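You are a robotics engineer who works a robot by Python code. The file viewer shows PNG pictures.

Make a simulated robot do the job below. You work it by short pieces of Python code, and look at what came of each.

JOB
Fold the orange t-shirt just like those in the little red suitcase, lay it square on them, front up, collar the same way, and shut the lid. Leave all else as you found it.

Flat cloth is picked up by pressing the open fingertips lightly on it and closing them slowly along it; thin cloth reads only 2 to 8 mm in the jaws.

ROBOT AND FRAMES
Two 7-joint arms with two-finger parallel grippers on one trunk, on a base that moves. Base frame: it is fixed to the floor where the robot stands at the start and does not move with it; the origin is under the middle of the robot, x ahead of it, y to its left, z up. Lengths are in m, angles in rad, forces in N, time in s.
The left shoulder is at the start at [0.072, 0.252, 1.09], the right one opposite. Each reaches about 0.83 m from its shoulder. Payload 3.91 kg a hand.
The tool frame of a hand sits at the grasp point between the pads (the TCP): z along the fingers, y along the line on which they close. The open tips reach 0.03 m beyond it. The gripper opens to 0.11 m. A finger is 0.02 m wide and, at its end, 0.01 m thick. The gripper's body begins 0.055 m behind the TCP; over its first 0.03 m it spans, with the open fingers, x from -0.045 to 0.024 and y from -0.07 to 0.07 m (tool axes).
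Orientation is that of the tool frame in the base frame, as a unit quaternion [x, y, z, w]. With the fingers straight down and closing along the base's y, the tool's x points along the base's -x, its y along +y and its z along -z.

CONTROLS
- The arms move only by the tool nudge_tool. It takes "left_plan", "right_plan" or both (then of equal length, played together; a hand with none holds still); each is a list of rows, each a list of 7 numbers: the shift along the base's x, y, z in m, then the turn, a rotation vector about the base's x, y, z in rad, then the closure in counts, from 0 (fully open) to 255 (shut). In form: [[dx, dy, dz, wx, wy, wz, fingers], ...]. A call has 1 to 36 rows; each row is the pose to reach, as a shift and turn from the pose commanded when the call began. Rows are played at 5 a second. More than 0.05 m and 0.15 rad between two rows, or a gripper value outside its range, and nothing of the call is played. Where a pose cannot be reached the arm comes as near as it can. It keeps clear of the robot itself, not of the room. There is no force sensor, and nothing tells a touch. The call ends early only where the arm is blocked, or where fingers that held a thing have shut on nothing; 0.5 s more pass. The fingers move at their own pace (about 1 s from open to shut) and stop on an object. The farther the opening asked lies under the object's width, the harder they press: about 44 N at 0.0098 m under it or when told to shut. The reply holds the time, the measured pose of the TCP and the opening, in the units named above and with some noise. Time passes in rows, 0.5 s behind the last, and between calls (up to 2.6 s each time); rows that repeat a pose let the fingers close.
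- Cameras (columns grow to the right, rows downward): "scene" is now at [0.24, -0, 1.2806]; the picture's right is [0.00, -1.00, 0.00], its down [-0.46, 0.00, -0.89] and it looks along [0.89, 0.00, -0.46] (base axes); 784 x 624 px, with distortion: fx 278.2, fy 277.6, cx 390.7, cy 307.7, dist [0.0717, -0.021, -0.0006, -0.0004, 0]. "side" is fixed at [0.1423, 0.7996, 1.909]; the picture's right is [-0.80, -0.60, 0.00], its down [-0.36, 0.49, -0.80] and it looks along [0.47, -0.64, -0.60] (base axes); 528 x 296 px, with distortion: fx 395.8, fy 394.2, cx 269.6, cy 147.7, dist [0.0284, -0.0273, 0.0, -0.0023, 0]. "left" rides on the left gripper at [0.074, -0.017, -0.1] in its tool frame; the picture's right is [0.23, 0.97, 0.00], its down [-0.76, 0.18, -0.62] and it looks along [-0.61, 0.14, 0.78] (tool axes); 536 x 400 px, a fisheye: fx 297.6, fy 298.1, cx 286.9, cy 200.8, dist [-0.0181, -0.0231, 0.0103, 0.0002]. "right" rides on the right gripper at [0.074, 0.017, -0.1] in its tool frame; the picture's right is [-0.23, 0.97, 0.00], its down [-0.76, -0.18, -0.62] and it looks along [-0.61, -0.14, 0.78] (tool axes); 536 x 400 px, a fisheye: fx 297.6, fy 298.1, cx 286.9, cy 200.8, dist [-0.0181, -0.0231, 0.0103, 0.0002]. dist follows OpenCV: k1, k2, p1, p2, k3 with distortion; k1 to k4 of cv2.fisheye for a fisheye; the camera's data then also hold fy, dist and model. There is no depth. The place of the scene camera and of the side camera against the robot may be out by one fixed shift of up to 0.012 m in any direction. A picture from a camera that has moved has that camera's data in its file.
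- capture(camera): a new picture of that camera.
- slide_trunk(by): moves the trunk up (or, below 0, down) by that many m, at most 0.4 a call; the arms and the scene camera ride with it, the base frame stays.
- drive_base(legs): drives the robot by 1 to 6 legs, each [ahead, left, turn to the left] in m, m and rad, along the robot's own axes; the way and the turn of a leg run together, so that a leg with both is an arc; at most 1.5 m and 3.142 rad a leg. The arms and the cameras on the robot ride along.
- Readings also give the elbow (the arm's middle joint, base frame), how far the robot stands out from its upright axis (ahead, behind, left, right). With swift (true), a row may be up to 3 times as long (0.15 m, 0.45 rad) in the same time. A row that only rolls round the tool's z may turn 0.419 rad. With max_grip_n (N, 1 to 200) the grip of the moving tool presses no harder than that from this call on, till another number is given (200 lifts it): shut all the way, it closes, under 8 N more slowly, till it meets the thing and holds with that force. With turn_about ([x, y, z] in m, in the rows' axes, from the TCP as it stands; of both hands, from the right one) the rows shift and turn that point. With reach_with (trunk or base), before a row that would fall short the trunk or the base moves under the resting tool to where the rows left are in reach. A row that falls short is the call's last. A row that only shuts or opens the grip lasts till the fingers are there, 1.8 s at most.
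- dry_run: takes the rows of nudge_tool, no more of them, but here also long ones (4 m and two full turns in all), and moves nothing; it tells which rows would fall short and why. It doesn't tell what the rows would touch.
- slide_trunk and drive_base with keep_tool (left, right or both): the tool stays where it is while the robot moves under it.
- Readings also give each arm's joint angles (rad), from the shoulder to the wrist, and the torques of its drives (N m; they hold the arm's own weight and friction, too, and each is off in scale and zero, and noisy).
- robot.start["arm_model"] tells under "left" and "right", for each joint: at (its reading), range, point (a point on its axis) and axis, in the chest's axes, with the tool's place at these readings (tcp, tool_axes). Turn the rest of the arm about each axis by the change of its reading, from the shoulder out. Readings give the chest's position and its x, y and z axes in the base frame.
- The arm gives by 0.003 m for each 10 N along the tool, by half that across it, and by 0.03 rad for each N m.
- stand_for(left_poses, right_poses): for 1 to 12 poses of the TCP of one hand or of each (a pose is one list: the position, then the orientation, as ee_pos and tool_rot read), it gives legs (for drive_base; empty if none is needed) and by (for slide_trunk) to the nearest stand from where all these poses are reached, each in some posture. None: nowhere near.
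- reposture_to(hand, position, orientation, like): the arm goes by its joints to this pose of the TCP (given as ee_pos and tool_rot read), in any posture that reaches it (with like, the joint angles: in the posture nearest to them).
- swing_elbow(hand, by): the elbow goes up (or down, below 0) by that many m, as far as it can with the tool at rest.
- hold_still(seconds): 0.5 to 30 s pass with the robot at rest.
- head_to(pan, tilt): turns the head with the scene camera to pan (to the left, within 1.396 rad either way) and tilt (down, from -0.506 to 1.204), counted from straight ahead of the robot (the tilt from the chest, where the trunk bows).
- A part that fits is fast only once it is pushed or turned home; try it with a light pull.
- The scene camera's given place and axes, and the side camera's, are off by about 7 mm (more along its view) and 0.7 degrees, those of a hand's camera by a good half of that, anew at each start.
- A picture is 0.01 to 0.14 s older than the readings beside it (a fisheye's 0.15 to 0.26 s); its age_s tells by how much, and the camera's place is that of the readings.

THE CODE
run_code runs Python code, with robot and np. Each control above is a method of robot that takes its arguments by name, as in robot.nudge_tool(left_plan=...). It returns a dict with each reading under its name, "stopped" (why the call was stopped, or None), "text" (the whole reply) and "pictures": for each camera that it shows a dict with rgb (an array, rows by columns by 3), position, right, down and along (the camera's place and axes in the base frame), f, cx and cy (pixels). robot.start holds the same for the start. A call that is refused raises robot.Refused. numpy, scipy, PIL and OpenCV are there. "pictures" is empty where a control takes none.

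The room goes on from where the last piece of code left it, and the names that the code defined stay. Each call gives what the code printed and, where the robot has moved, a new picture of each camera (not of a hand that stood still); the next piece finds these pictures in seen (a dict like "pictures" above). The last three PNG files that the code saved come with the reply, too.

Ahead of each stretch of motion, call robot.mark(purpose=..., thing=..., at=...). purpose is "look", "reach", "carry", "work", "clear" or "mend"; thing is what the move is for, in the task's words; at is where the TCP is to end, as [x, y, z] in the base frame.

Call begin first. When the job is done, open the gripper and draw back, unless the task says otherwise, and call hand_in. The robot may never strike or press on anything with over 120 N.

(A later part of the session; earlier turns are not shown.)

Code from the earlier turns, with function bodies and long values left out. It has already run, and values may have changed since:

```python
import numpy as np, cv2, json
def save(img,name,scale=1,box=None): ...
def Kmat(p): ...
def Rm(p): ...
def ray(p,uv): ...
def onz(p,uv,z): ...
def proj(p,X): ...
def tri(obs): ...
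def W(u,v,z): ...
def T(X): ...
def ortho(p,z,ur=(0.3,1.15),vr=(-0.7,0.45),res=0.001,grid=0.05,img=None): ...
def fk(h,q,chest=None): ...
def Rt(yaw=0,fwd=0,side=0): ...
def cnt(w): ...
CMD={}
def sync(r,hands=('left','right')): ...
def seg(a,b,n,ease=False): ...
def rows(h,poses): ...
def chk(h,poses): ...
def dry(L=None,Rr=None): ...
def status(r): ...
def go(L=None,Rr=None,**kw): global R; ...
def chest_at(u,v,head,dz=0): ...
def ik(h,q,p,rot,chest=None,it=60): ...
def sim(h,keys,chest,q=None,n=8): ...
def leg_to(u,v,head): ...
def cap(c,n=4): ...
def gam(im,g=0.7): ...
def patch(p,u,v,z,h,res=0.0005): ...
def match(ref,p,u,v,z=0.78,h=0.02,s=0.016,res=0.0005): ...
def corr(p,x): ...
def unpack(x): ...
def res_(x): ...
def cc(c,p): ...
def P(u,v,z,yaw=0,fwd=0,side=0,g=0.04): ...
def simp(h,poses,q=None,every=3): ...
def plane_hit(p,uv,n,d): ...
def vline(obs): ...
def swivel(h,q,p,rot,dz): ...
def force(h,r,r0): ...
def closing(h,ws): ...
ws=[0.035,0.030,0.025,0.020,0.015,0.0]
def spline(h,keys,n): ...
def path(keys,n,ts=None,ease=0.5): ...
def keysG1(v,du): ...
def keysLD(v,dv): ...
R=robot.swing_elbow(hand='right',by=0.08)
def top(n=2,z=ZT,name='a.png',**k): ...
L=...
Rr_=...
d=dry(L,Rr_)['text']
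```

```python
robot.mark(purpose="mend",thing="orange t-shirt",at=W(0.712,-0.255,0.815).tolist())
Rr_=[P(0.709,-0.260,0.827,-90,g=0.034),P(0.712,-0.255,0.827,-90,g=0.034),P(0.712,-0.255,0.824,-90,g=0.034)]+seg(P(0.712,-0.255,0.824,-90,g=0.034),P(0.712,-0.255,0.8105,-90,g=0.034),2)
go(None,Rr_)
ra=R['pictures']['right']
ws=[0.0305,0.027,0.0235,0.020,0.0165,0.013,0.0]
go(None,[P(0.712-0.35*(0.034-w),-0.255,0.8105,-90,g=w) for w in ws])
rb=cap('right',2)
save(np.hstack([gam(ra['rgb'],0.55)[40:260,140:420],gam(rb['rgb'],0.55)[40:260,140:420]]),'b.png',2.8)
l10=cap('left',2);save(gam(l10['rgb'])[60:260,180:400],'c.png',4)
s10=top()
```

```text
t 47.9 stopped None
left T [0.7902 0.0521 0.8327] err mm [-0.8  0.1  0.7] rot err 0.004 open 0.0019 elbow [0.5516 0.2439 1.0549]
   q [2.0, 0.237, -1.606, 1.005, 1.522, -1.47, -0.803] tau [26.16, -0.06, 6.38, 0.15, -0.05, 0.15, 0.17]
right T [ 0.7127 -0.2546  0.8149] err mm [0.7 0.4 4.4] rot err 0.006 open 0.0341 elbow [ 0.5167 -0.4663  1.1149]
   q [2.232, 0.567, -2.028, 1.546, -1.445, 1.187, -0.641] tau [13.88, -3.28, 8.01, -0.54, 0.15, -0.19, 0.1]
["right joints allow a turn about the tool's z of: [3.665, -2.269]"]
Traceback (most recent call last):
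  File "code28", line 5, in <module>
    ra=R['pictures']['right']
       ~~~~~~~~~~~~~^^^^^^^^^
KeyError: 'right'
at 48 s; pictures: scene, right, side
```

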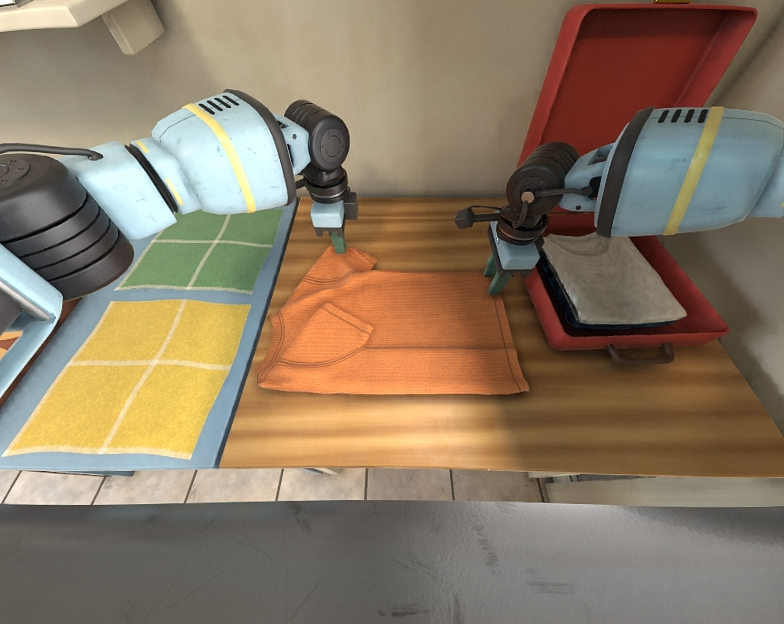

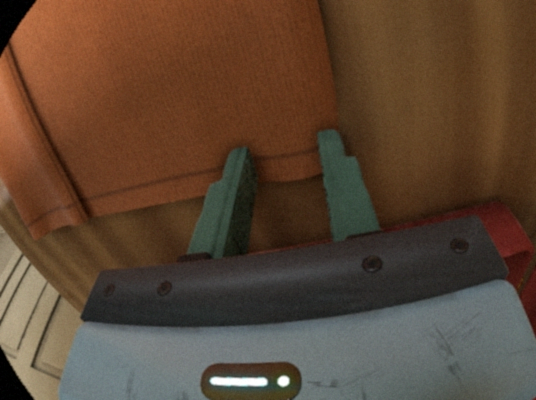

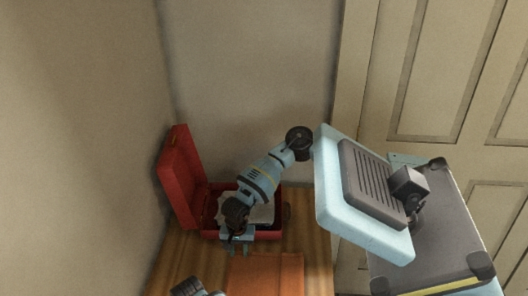

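```python
ra=seen['right']
ws=[0.0305,0.027,0.0235,0.020,0.0165,0.013,0.0]
go(None,[P(0.712-0.3*(0.034-w),-0.255,0.8105,-90,g=w) for w in ws])
rb=cap('right',2)
save(np.hstack([gam(ra['rgb'],0.55)[40:260,140:420],gam(rb['rgb'],0.55)[40:260,140:420]]),'b.png',2.8)
l10=cap('left',2);save(gam(l10['rgb'])[60:260,180:400],'c.png',4)
s10=top()
```

```text
t 52.2 stopped None
left T [0.7908 0.0522 0.8322] err mm [-0.2  0.2  0.2] rot err 0.004 open 0.0019 elbow [0.5516 0.2439 1.0549]
   q [2.0, 0.239, -1.606, 1.005, 1.522, -1.47, -0.803] tau [26.81, -0.12, 6.76, 0.59, 0.04, 0.09, 0.17]
right T [ 0.704  -0.2541  0.815 ] err mm [2.2 0.9 4.5] rot err 0.005 open 0.004 elbow [ 0.5136 -0.4713  1.1161]
   q [2.238, 0.586, -2.03, 1.59, -1.457, 1.183, -0.62] tau [13.7, -2.36, 7.28, 0.46, 0.66, 0.34, 0.13]
["right joints allow a turn about the tool's z of: [3.665, -2.269]"]
at 53 s; pictures: scene, right, side, b.png, c.png, a.png
```

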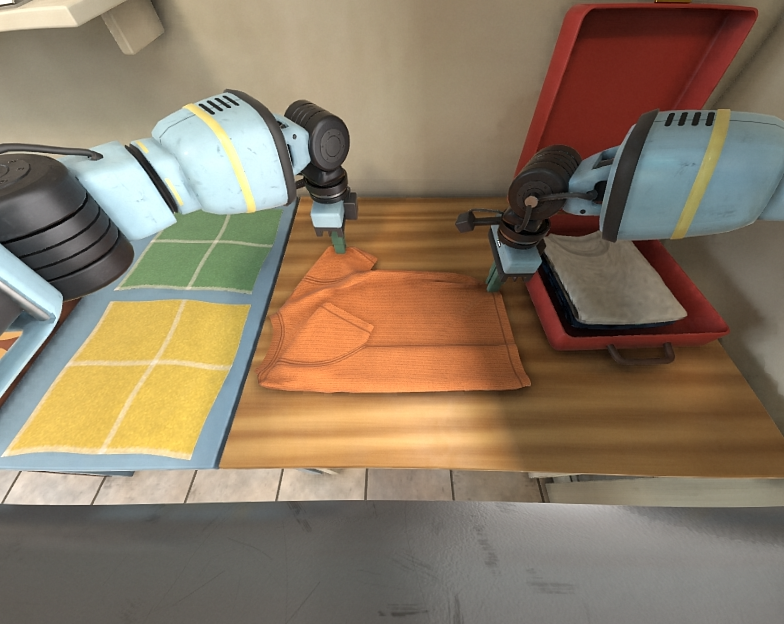

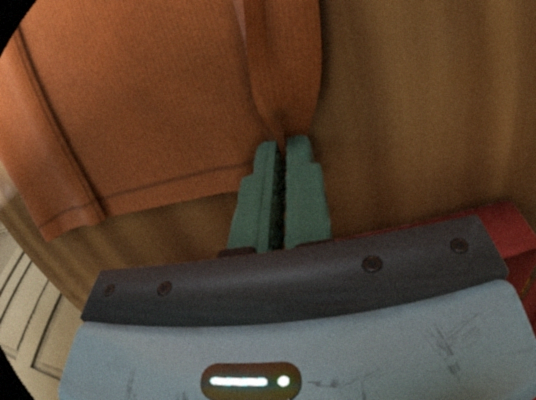

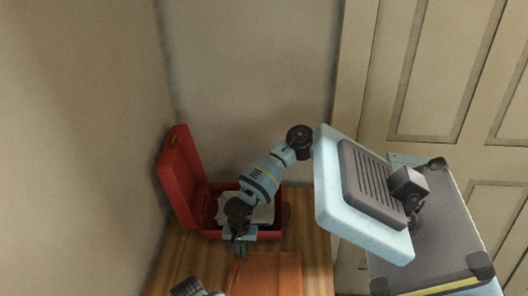

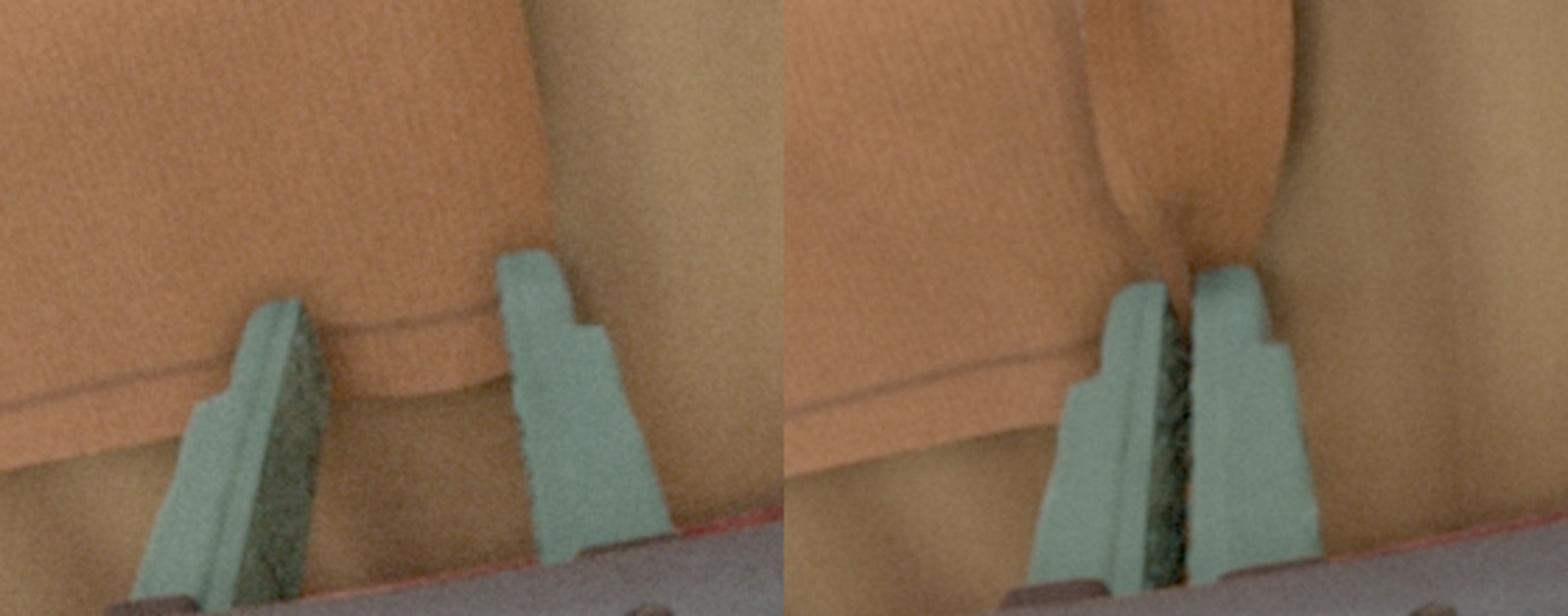

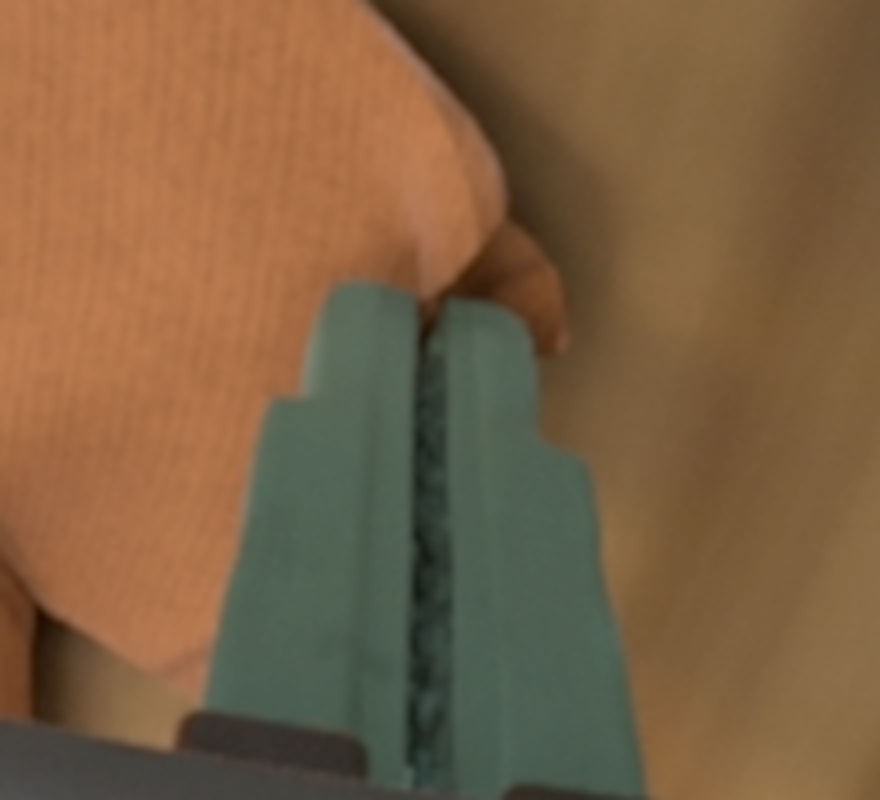

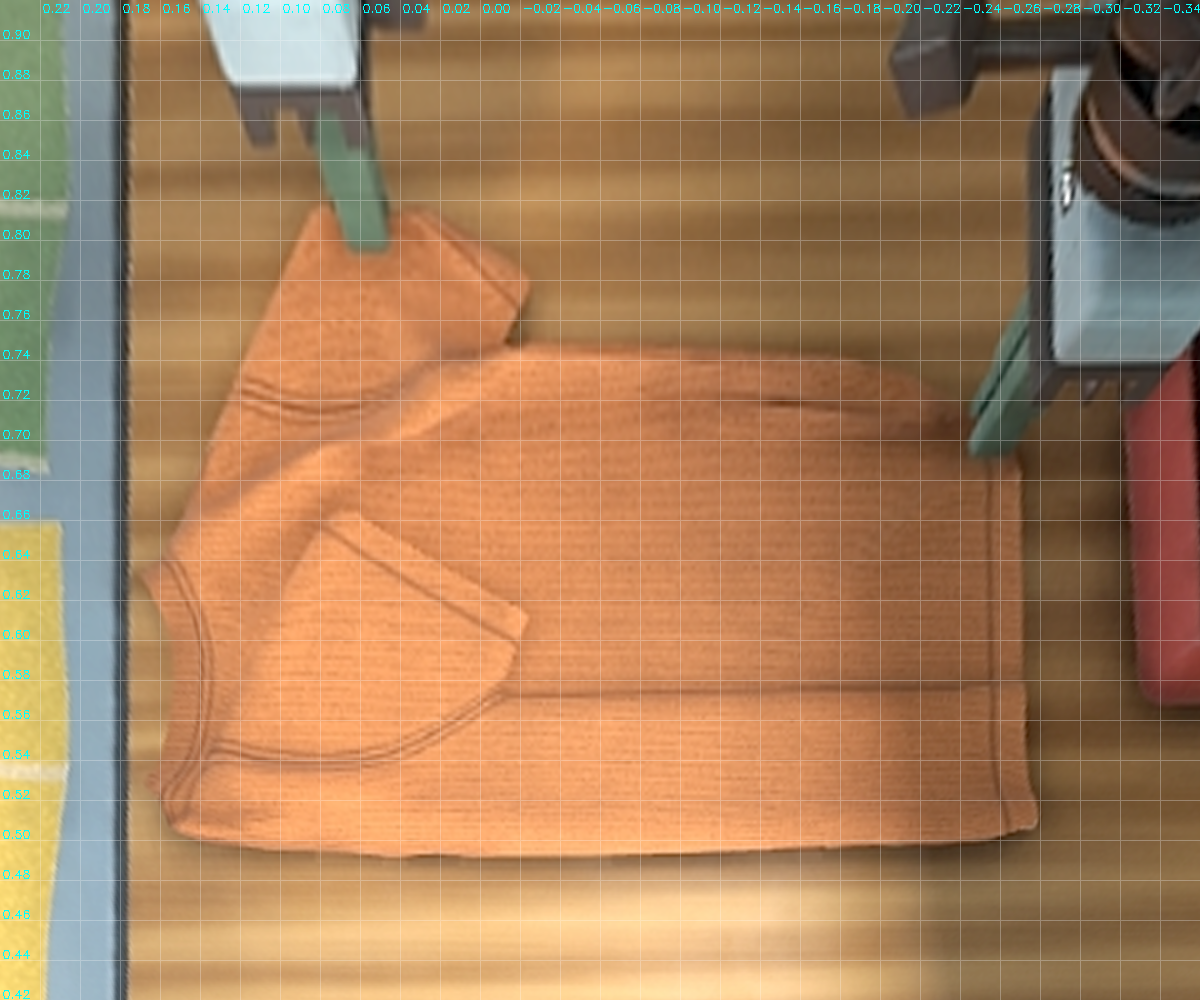

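```python
Z0=0.7835
def tipP(u,v,h,yaw=-90,fwd=0,side=0,g=0):
    r=Rt(yaw,fwd,side);return (W(u,v,Z0+h)-0.03*r.apply([0,0,1]),r,g)
n=18;L=[];Rr_=[]
for i in range(1,n+1):
    s=i/n;s=0.6*s+0.4*s*s*(3-2*s);ph=np.pi*s
    L.append(tipP(0.672+0.119*np.cos(ph),0.052+0.003*s,0.018+0.092*np.sin(ph),fwd=20*s))
    Rr_.append(tipP(0.676+0.027*np.cos(ph),-0.255-0.001*s,0.004+0.008*s+0.036*np.sin(ph)**0.8*(s<1),fwd=15*s))
Rr_[-1]=tipP(0.649,-0.256,0.012,fwd=15)
d=dry(L,Rr_)['text'];print(d,chk('left',L),chk('right',Rr_))
robot.mark(purpose="work",thing="orange t-shirt",at=L[-1][0].tolist())
go(L,Rr_);s11=top()
```

```text
every row is in reach [0.025 0.023] [0.014 0.017]
t 59.9 stopped None
left T [0.5422 0.0544 0.8299] err mm [-0.6 -0.6  0.2] rot err 0.006 open 0.0019 elbow [0.5124 0.3575 1.053 ]
   q [1.995, 0.6, -1.772, 2.353, 0.984, -1.527, 0.239] tau [16.73, 0.78, 6.57, 1.72, -0.25, 0.0, 0.1]
right T [ 0.641  -0.2553  0.8251] err mm [-0.3  0.7  0.6] rot err 0.003 open 0.004 elbow [ 0.4821 -0.5155  1.1339]
   q [2.325, 0.742, -2.108, 2.059, -1.888, 1.096, -0.168] tau [14.6, -2.63, 9.78, 0.23, -0.05, 0.08, 0.16]
["left joints allow a turn about the tool's z of: [3.665, -3.142]", "right joints allow a turn about the tool's z of: [3.316, -2.967]"]
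at 60 s; pictures: scene, right, left, side, a.png
```

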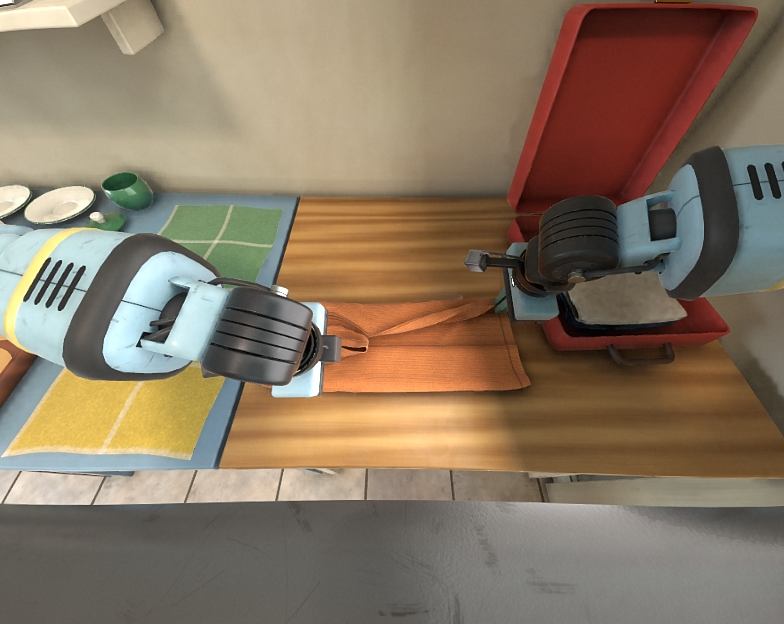

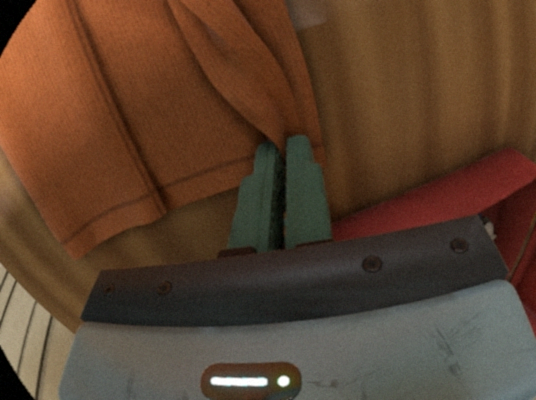

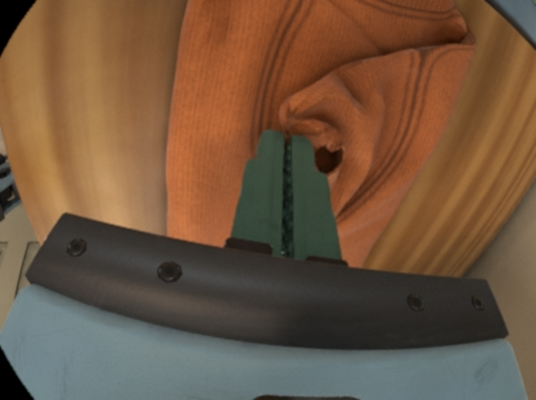

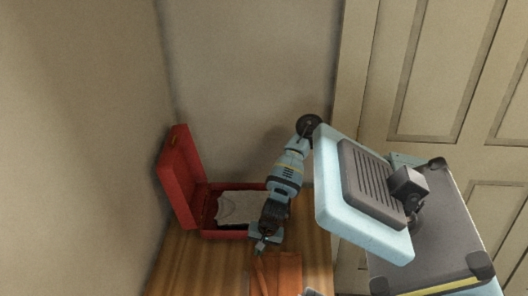

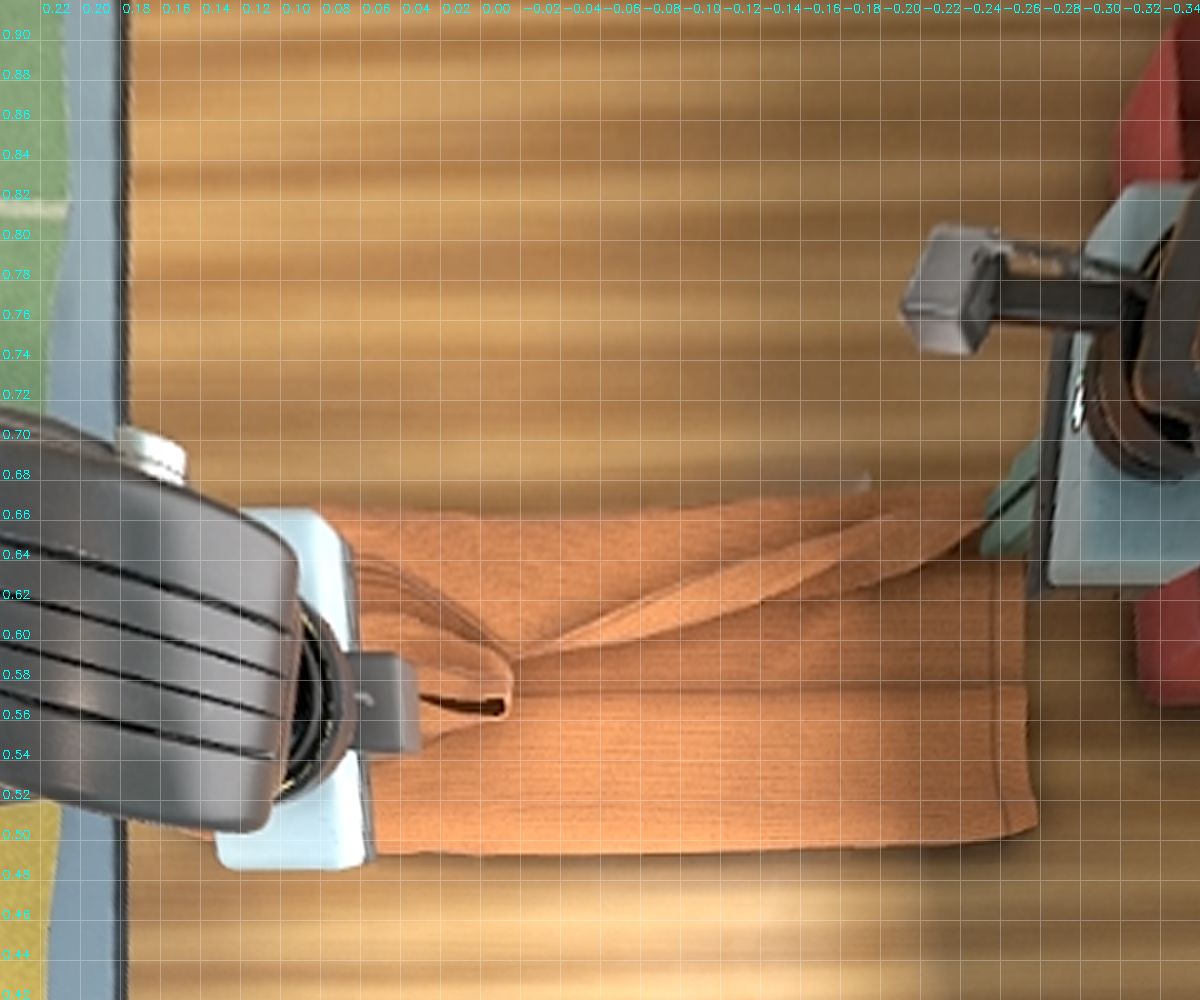

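```python
Rk=[(0.644,0.013,10,0.013),(0.637,0.013,5,0.026),(0.628,0.0125,1,0.026),(0.616,0.012,0,0.026),(0.604,0.012,0,0.026),(0.592,0.012,0,0.026),(0.581,0.014,0,0.026),(0.573,0.024,0,0.026),(0.568,0.045,0,0.026),(0.566,0.065,0,0.026)]
Lk=[(0.549,0.019,14,0.013),(0.542,0.019,8,0.026),(0.533,0.018,3,0.026),(0.522,0.017,0,0.026),(0.511,0.017,0,0.026),(0.501,0.017,0,0.026),(0.492,0.019,0,0.026),(0.486,0.03,0,0.026),(0.484,0.05,0,0.026),(0.484,0.07,0,0.026)]
Rr_=[tipP(u,-0.256,h,fwd=f,g=g) for u,h,f,g in Rk];L=[tipP(u,0.058,h,fwd=f,g=g) for u,h,f,g in Lk]
d=dry(L,Rr_)['text'];print(d,chk('left',L),chk('right',Rr_))
robot.mark(purpose="clear",thing="orange t-shirt",at=L[-1][0].tolist())
if d.startswith('every'):
    go(L,Rr_);s12=top()
```

```text
every row is in reach [0.02  0.105] [0.022 0.087]
t 62.4 stopped None
left T [0.4829 0.0579 0.8833] err mm [-1.1 -0.1 -0.2] rot err 0.005 open 0.0257 elbow [0.5104 0.366  1.084 ]
   q [2.087, 0.628, -1.616, 2.382, 1.522, -1.539, 0.187] tau [17.02, -0.12, 7.12, 0.47, 0.13, 0.05, 0.07]
right T [ 0.5657 -0.2561  0.8786] err mm [-0.3 -0.1  0.1] rot err 0.005 open 0.026 elbow [ 0.4623 -0.5301  1.165 ]
   q [2.464, 0.801, -2.063, 2.19, -1.497, 1.246, -0.253] tau [12.67, -3.77, 10.33, -0.55, 0.28, 0.15, 0.09]
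["left joints allow a turn about the tool's z of: [3.142, -2.793]", "right joints allow a turn about the tool's z of: [3.316, -2.618]"]
at 62 s; pictures: scene, right, left, side, a.png
```

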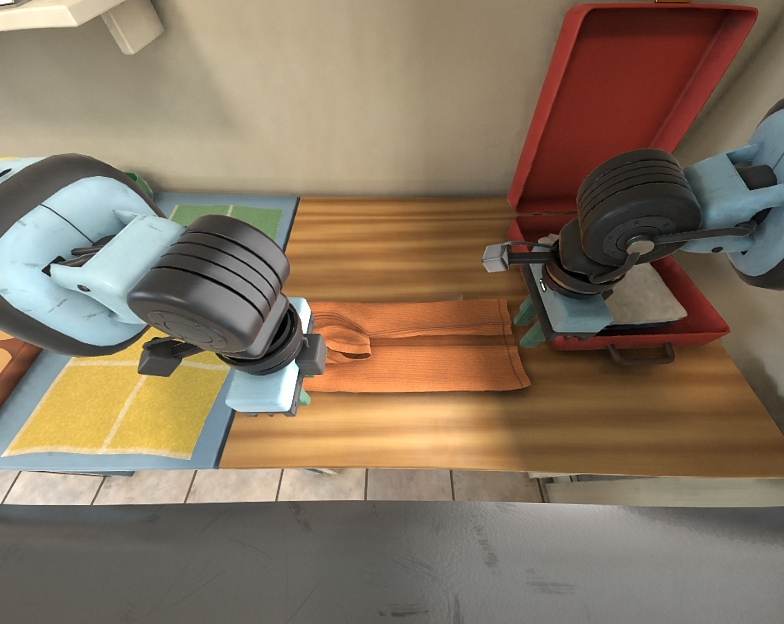

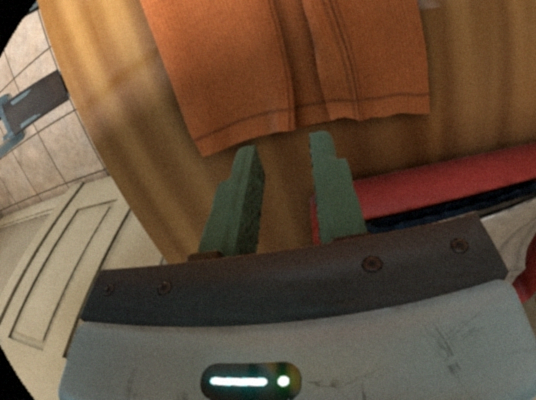

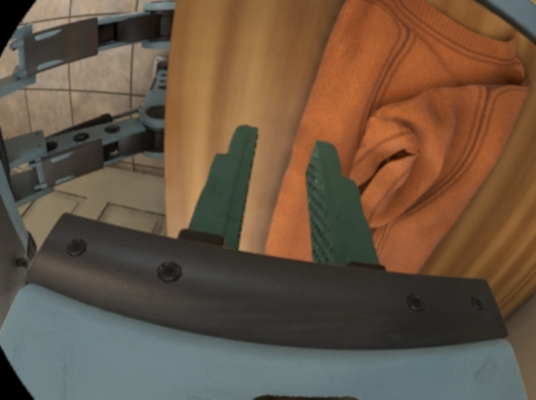

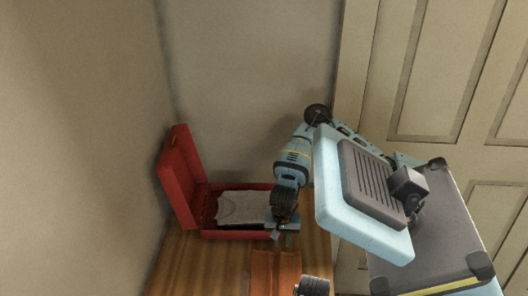

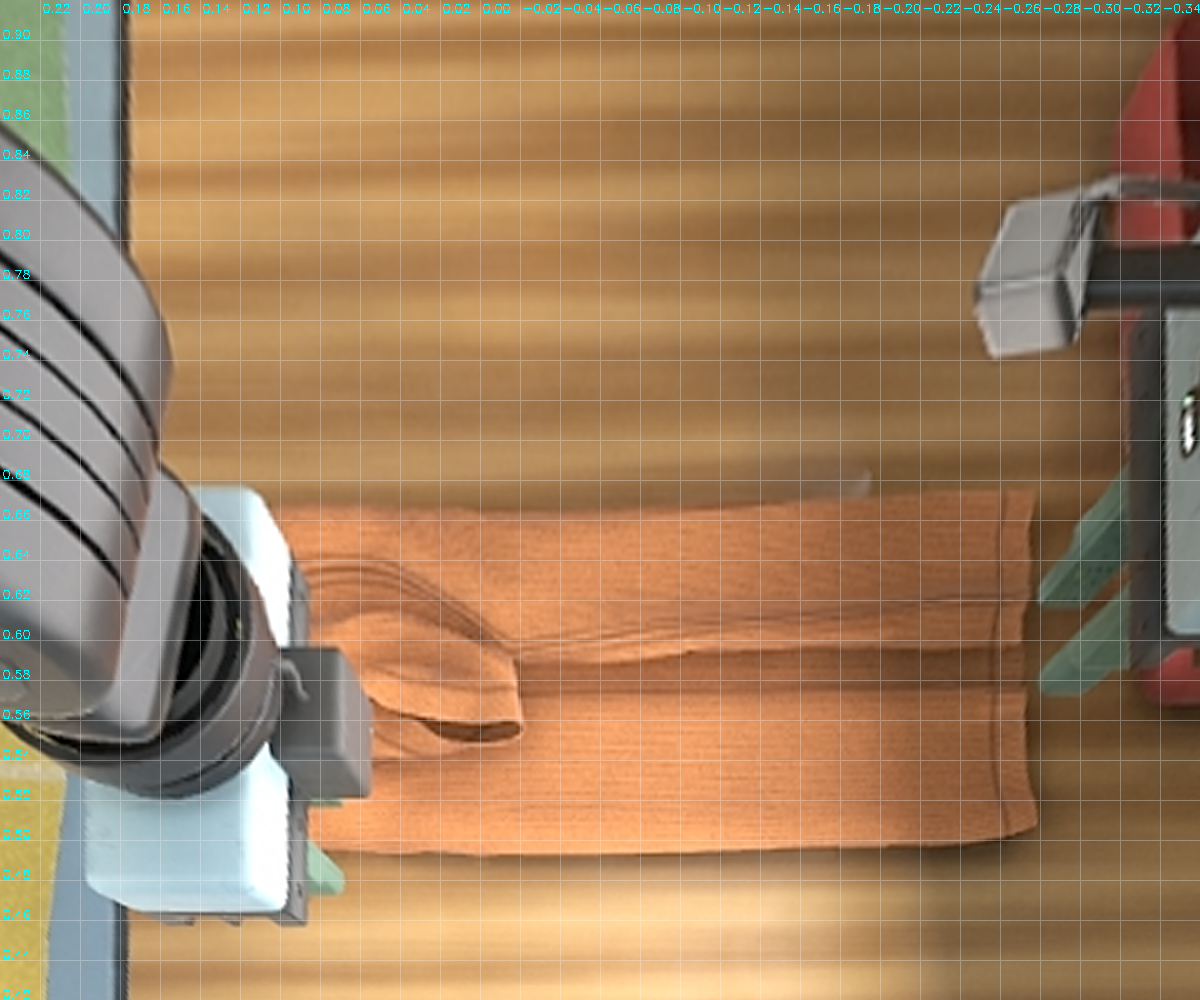

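```python
l12=cap('left',3);r12=cap('right',4);d12=cap('side',4)
save(gam(l12['rgb'],0.8)[0:270,280:536],'a.png',4)
save(gam(ortho(cc('left',l12),0.797,ur=(0.46,0.70),vr=(-0.08,0.18),res=0.0003,grid=0.02),0.8),'b.png')
save(gam(r12['rgb'],0.55)[0:180,130:450],'c.png',3.5)
```

```text
at 62 s; pictures: a.png, b.png, c.png
```

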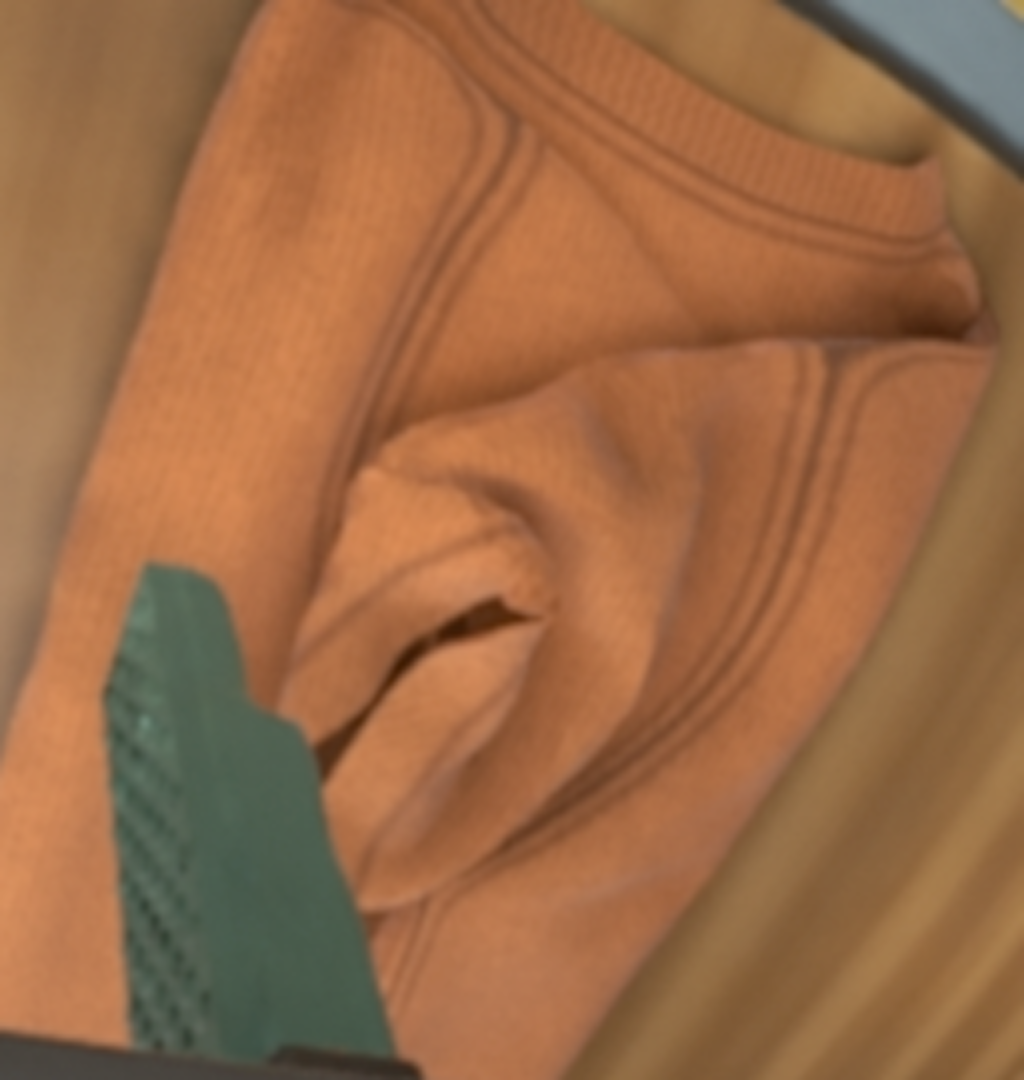

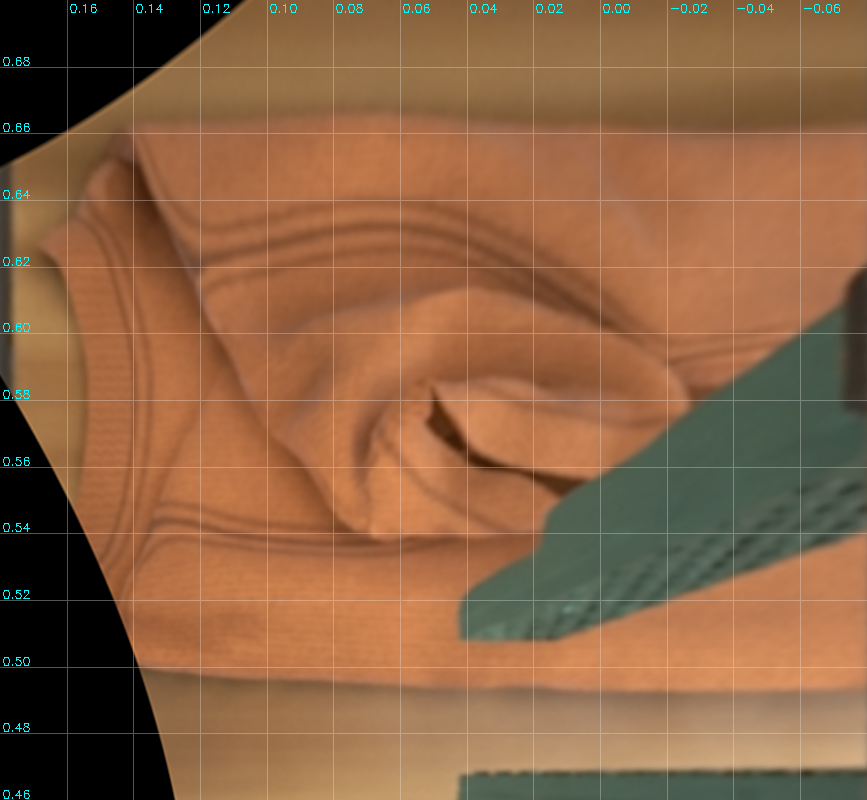

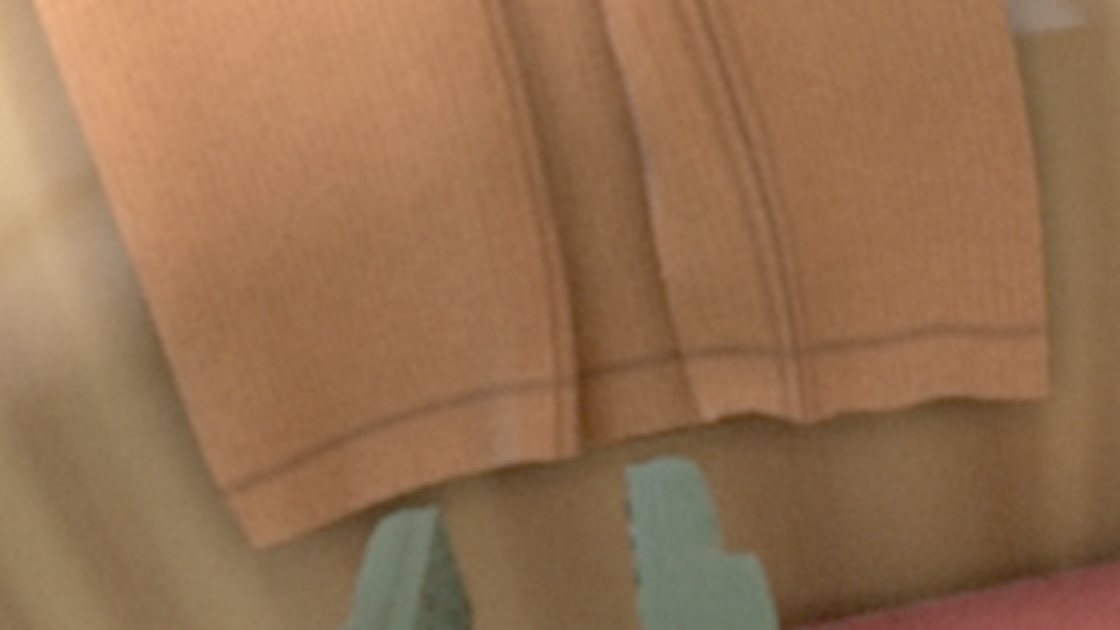

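```python
L=seg(CMD['left'],tipP(0.572,0.046,0.05,g=0.034),6,True)
robot.mark(purpose="mend",thing="orange t-shirt sleeve",at=L[-1][0].tolist())
go(L);l13=cap('left',3)
def heightmap(p,q,ur,vr,zs,res=0.0005,sig=6):
    best=None
    def f(p,z):
        im=np.log(ortho(p,z,ur=ur,vr=vr,res=res,grid=0).astype(np.float32).mean(2)+5)
        return cv2.GaussianBlur(im,(0,0),1.2)-cv2.GaussianBlur(im,(0,0),6)
    G=lambda a:cv2.GaussianBlur(a,(0,0),sig)
    C=[]
    for z in zs:
        a,b=f(p,z),f(q,z);C.append(G(a*b)/np.sqrt(G(a*a)*G(b*b)+1e-9))
    C=np.array(C);return zs[C.argmax(0)],C.max(0)
def showh(p,q,ur,vr,zs,name,z=0.8,res=0.0005,step=0.01,thr=0.8):
    H,Cq=heightmap(p,q,ur,vr,zs,res)
    im=gam(ortho(q,z,ur=ur,vr=vr,res=res/2.5,grid=0.02),0.8)
    k=int(step/res)
    for i in range(k//2,H.shape[0],k):
        for j in range(k//2,H.shape[1],k):
            if Cq[i,j]>thr: cv2.putText(im,'%d'%round((H[i,j]-Z0)*1000),(int(j*2.5)-8,int(i*2.5)+5),0,0.5,(0,0,255),1)
    save(im,name)
showh(cc('left',l12),cc('left',l13),(0.48,0.68),(-0.04,0.16),np.arange(0.778,0.83,0.001),'a.png',z=0.803)
```

```text
t 64.2 stopped None
left T [0.5719 0.0461 0.863 ] err mm [-0.1  0.1 -0.5] rot err 0.002 open 0.0347 elbow [0.5183 0.3502 1.0711]
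   q [2.044, 0.572, -1.621, 2.063, 1.485, -1.52, -0.077] tau [20.11, 0.61, 7.55, 1.14, 0.06, 0.09, 0.23]
right T [ 0.5659 -0.2561  0.8783] err mm [-0.1 -0.1 -0.2] rot err 0.005 open 0.026 elbow [ 0.4623 -0.5301  1.165 ]
   q [2.463, 0.801, -2.063, 2.189, -1.497, 1.246, -0.255] tau [13.22, -3.33, 10.1, -0.08, 0.27, 0.1, 0.13]
["left joints allow a turn about the tool's z of: [2.793, -3.142]"]
at 64 s; pictures: scene, left, side, a.png
```

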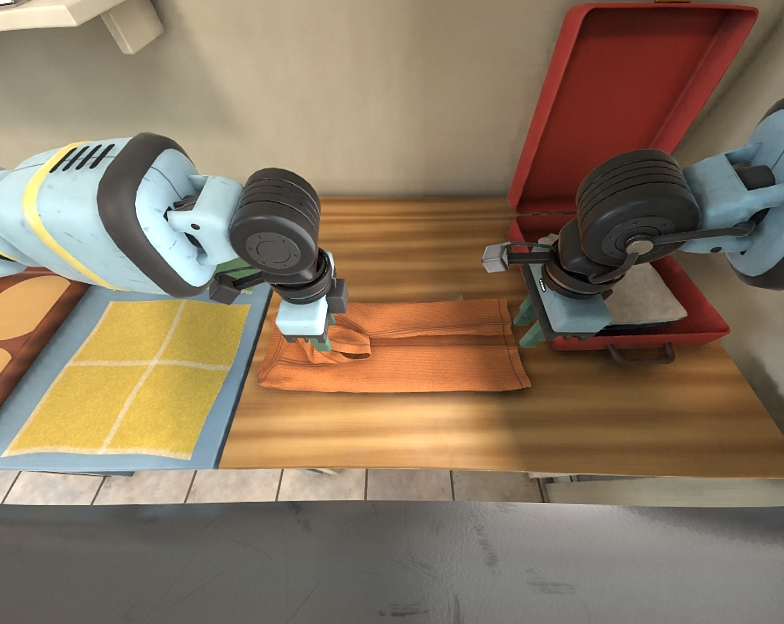

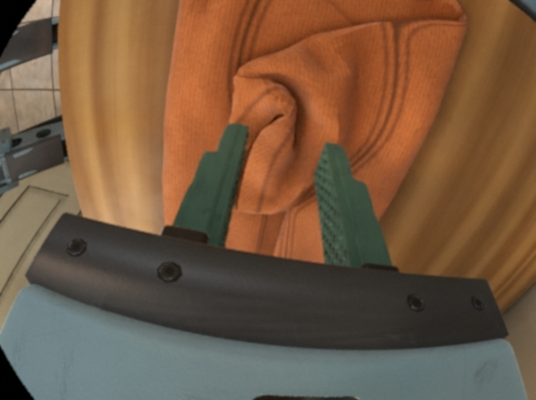

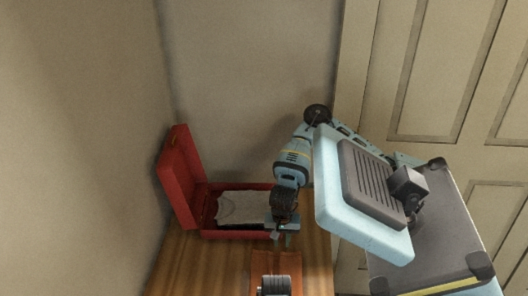

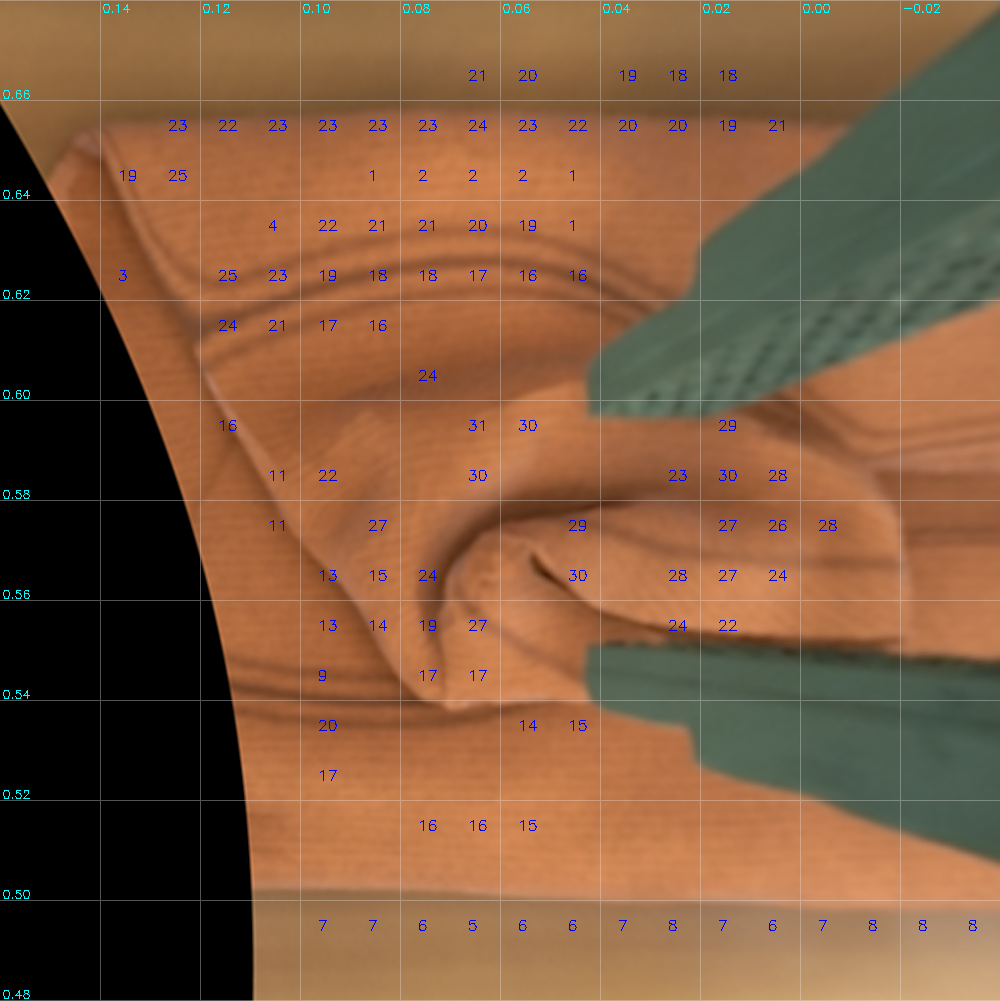

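```python
L=seg(CMD['left'],tipP(0.566,0.057,0.035,g=0.03),2)+seg(tipP(0.566,0.057,0.035,g=0.03),tipP(0.566,0.058,0.016,g=0.03),3)
L+=[tipP(0.566,0.058,0.016,g=w) for w in(0.024,0.018,0.0125,0)]
robot.mark(purpose="mend",thing="orange t-shirt sleeve",at=tipP(0.512,0.062,0.02)[0].tolist())
go(L);la=cap('left',2)
if R['left_opening']>0.001:
    L=[tipP(*k) for k in((0.562,0.058,0.025),(0.553,0.059,0.032),(0.542,0.06,0.034),(0.531,0.061,0.032),(0.523,0.062,0.028))]
    go(L)
lb=cap('left',2)
save(np.hstack([gam(la['rgb'])[0:260,170:500],gam(lb['rgb'])[0:260,170:500]]),'b.png',2.4)
```

```text
t 71.8 stopped None
left T [0.5654 0.058  0.8296] err mm [-0.6 -0.   0.1] rot err 0.002 open 0.0025 elbow [0.5117 0.3603 1.056 ]
   q [1.998, 0.607, -1.679, 2.087, 1.41, -1.466, -0.079] tau [19.44, -0.04, 7.93, 1.48, 0.14, 0.07, 0.17]
right T [ 0.5659 -0.2561  0.8783] err mm [-0.1 -0.1 -0.2] rot err 0.005 open 0.026 elbow [ 0.4623 -0.5301  1.165 ]
   q [2.463, 0.801, -2.063, 2.19, -1.497, 1.246, -0.255] tau [13.27, -3.46, 10.16, -0.26, 0.23, 0.09, 0.15]
["left joints allow a turn about the tool's z of: [2.793, -3.142]"]
t 73.2 stopped None
left T [0.5229 0.0625 0.8416] err mm [-0.1  0.5  0.1] rot err 0.004 open 0.0025 elbow [0.5059 0.3697 1.058 ]
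   q [2.002, 0.642, -1.665, 2.243, 1.414, -1.499, 0.04] tau [17.63, 1.28, 7.11, 1.37, 0.28, 0.08, 0.12]
right T [ 0.5659 -0.2561  0.8783] err mm [-0.1 -0.1 -0.2] rot err 0.005 open 0.026 elbow [ 0.4623 -0.5301  1.165 ]
   q [2.463, 0.801, -2.063, 2.19, -1.497, 1.246, -0.255] tau [13.31, -3.68, 10.17, -0.19, 0.24, 0.12, 0.13]
["left joints allow a turn about the tool's z of: [2.967, -2.967]"]
at 73 s; pictures: scene, left, side, b.png
```

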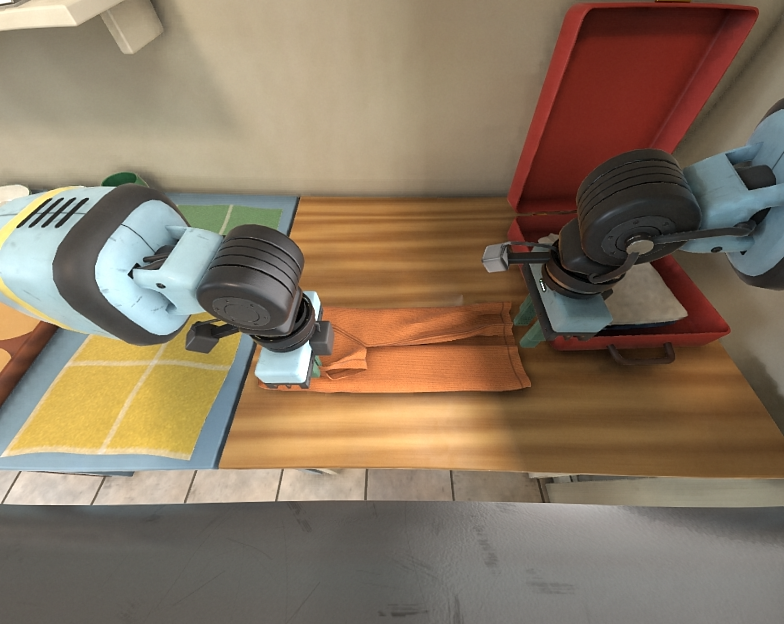

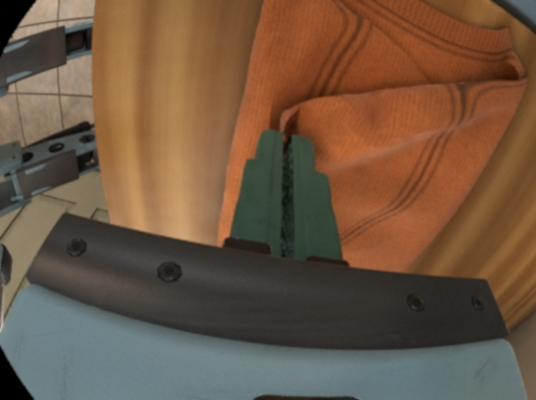

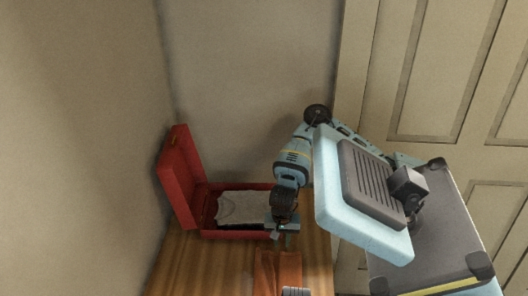

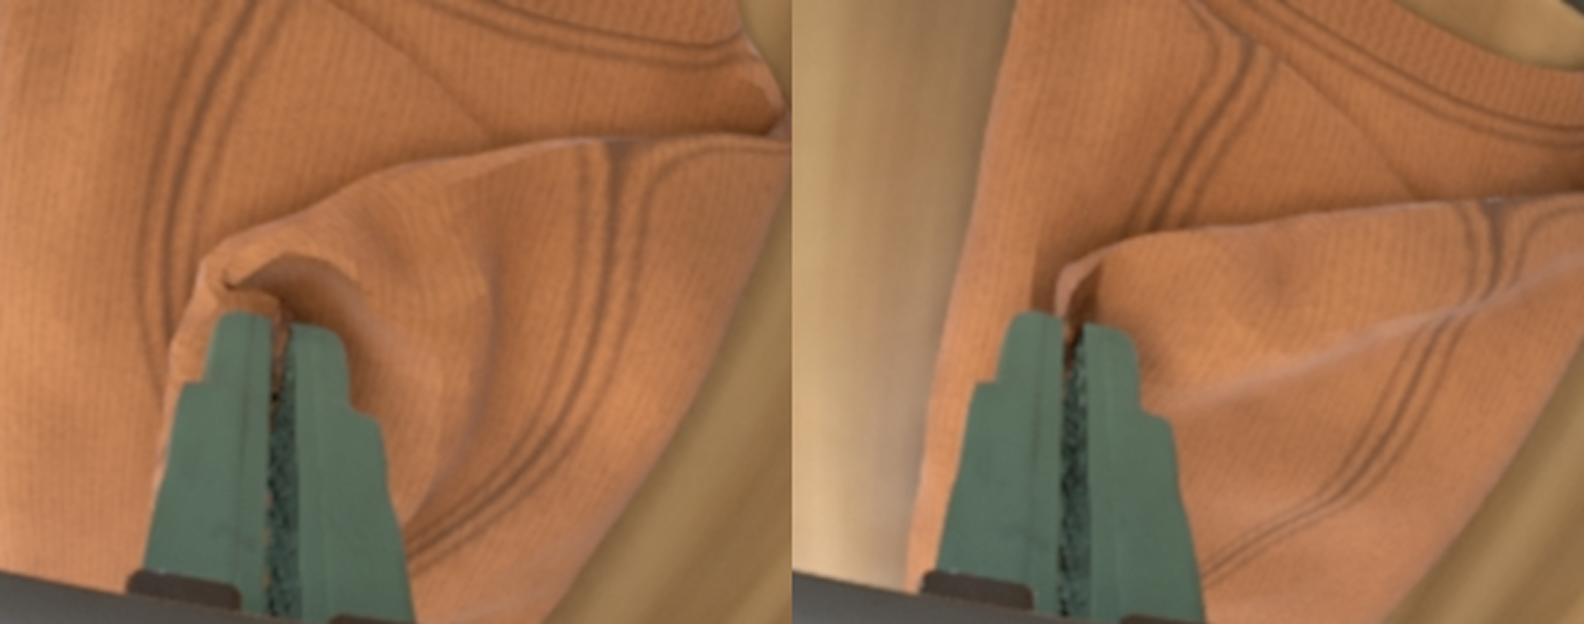

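```python
s13=top(ur=(0.44,0.74))
save(gam(ortho(cc('left',lb),0.797,ur=(0.46,0.70),vr=(-0.08,0.18),res=0.0003,grid=0.02),0.8),'b.png')
```

```text
at 73 s; pictures: a.png, b.png
```

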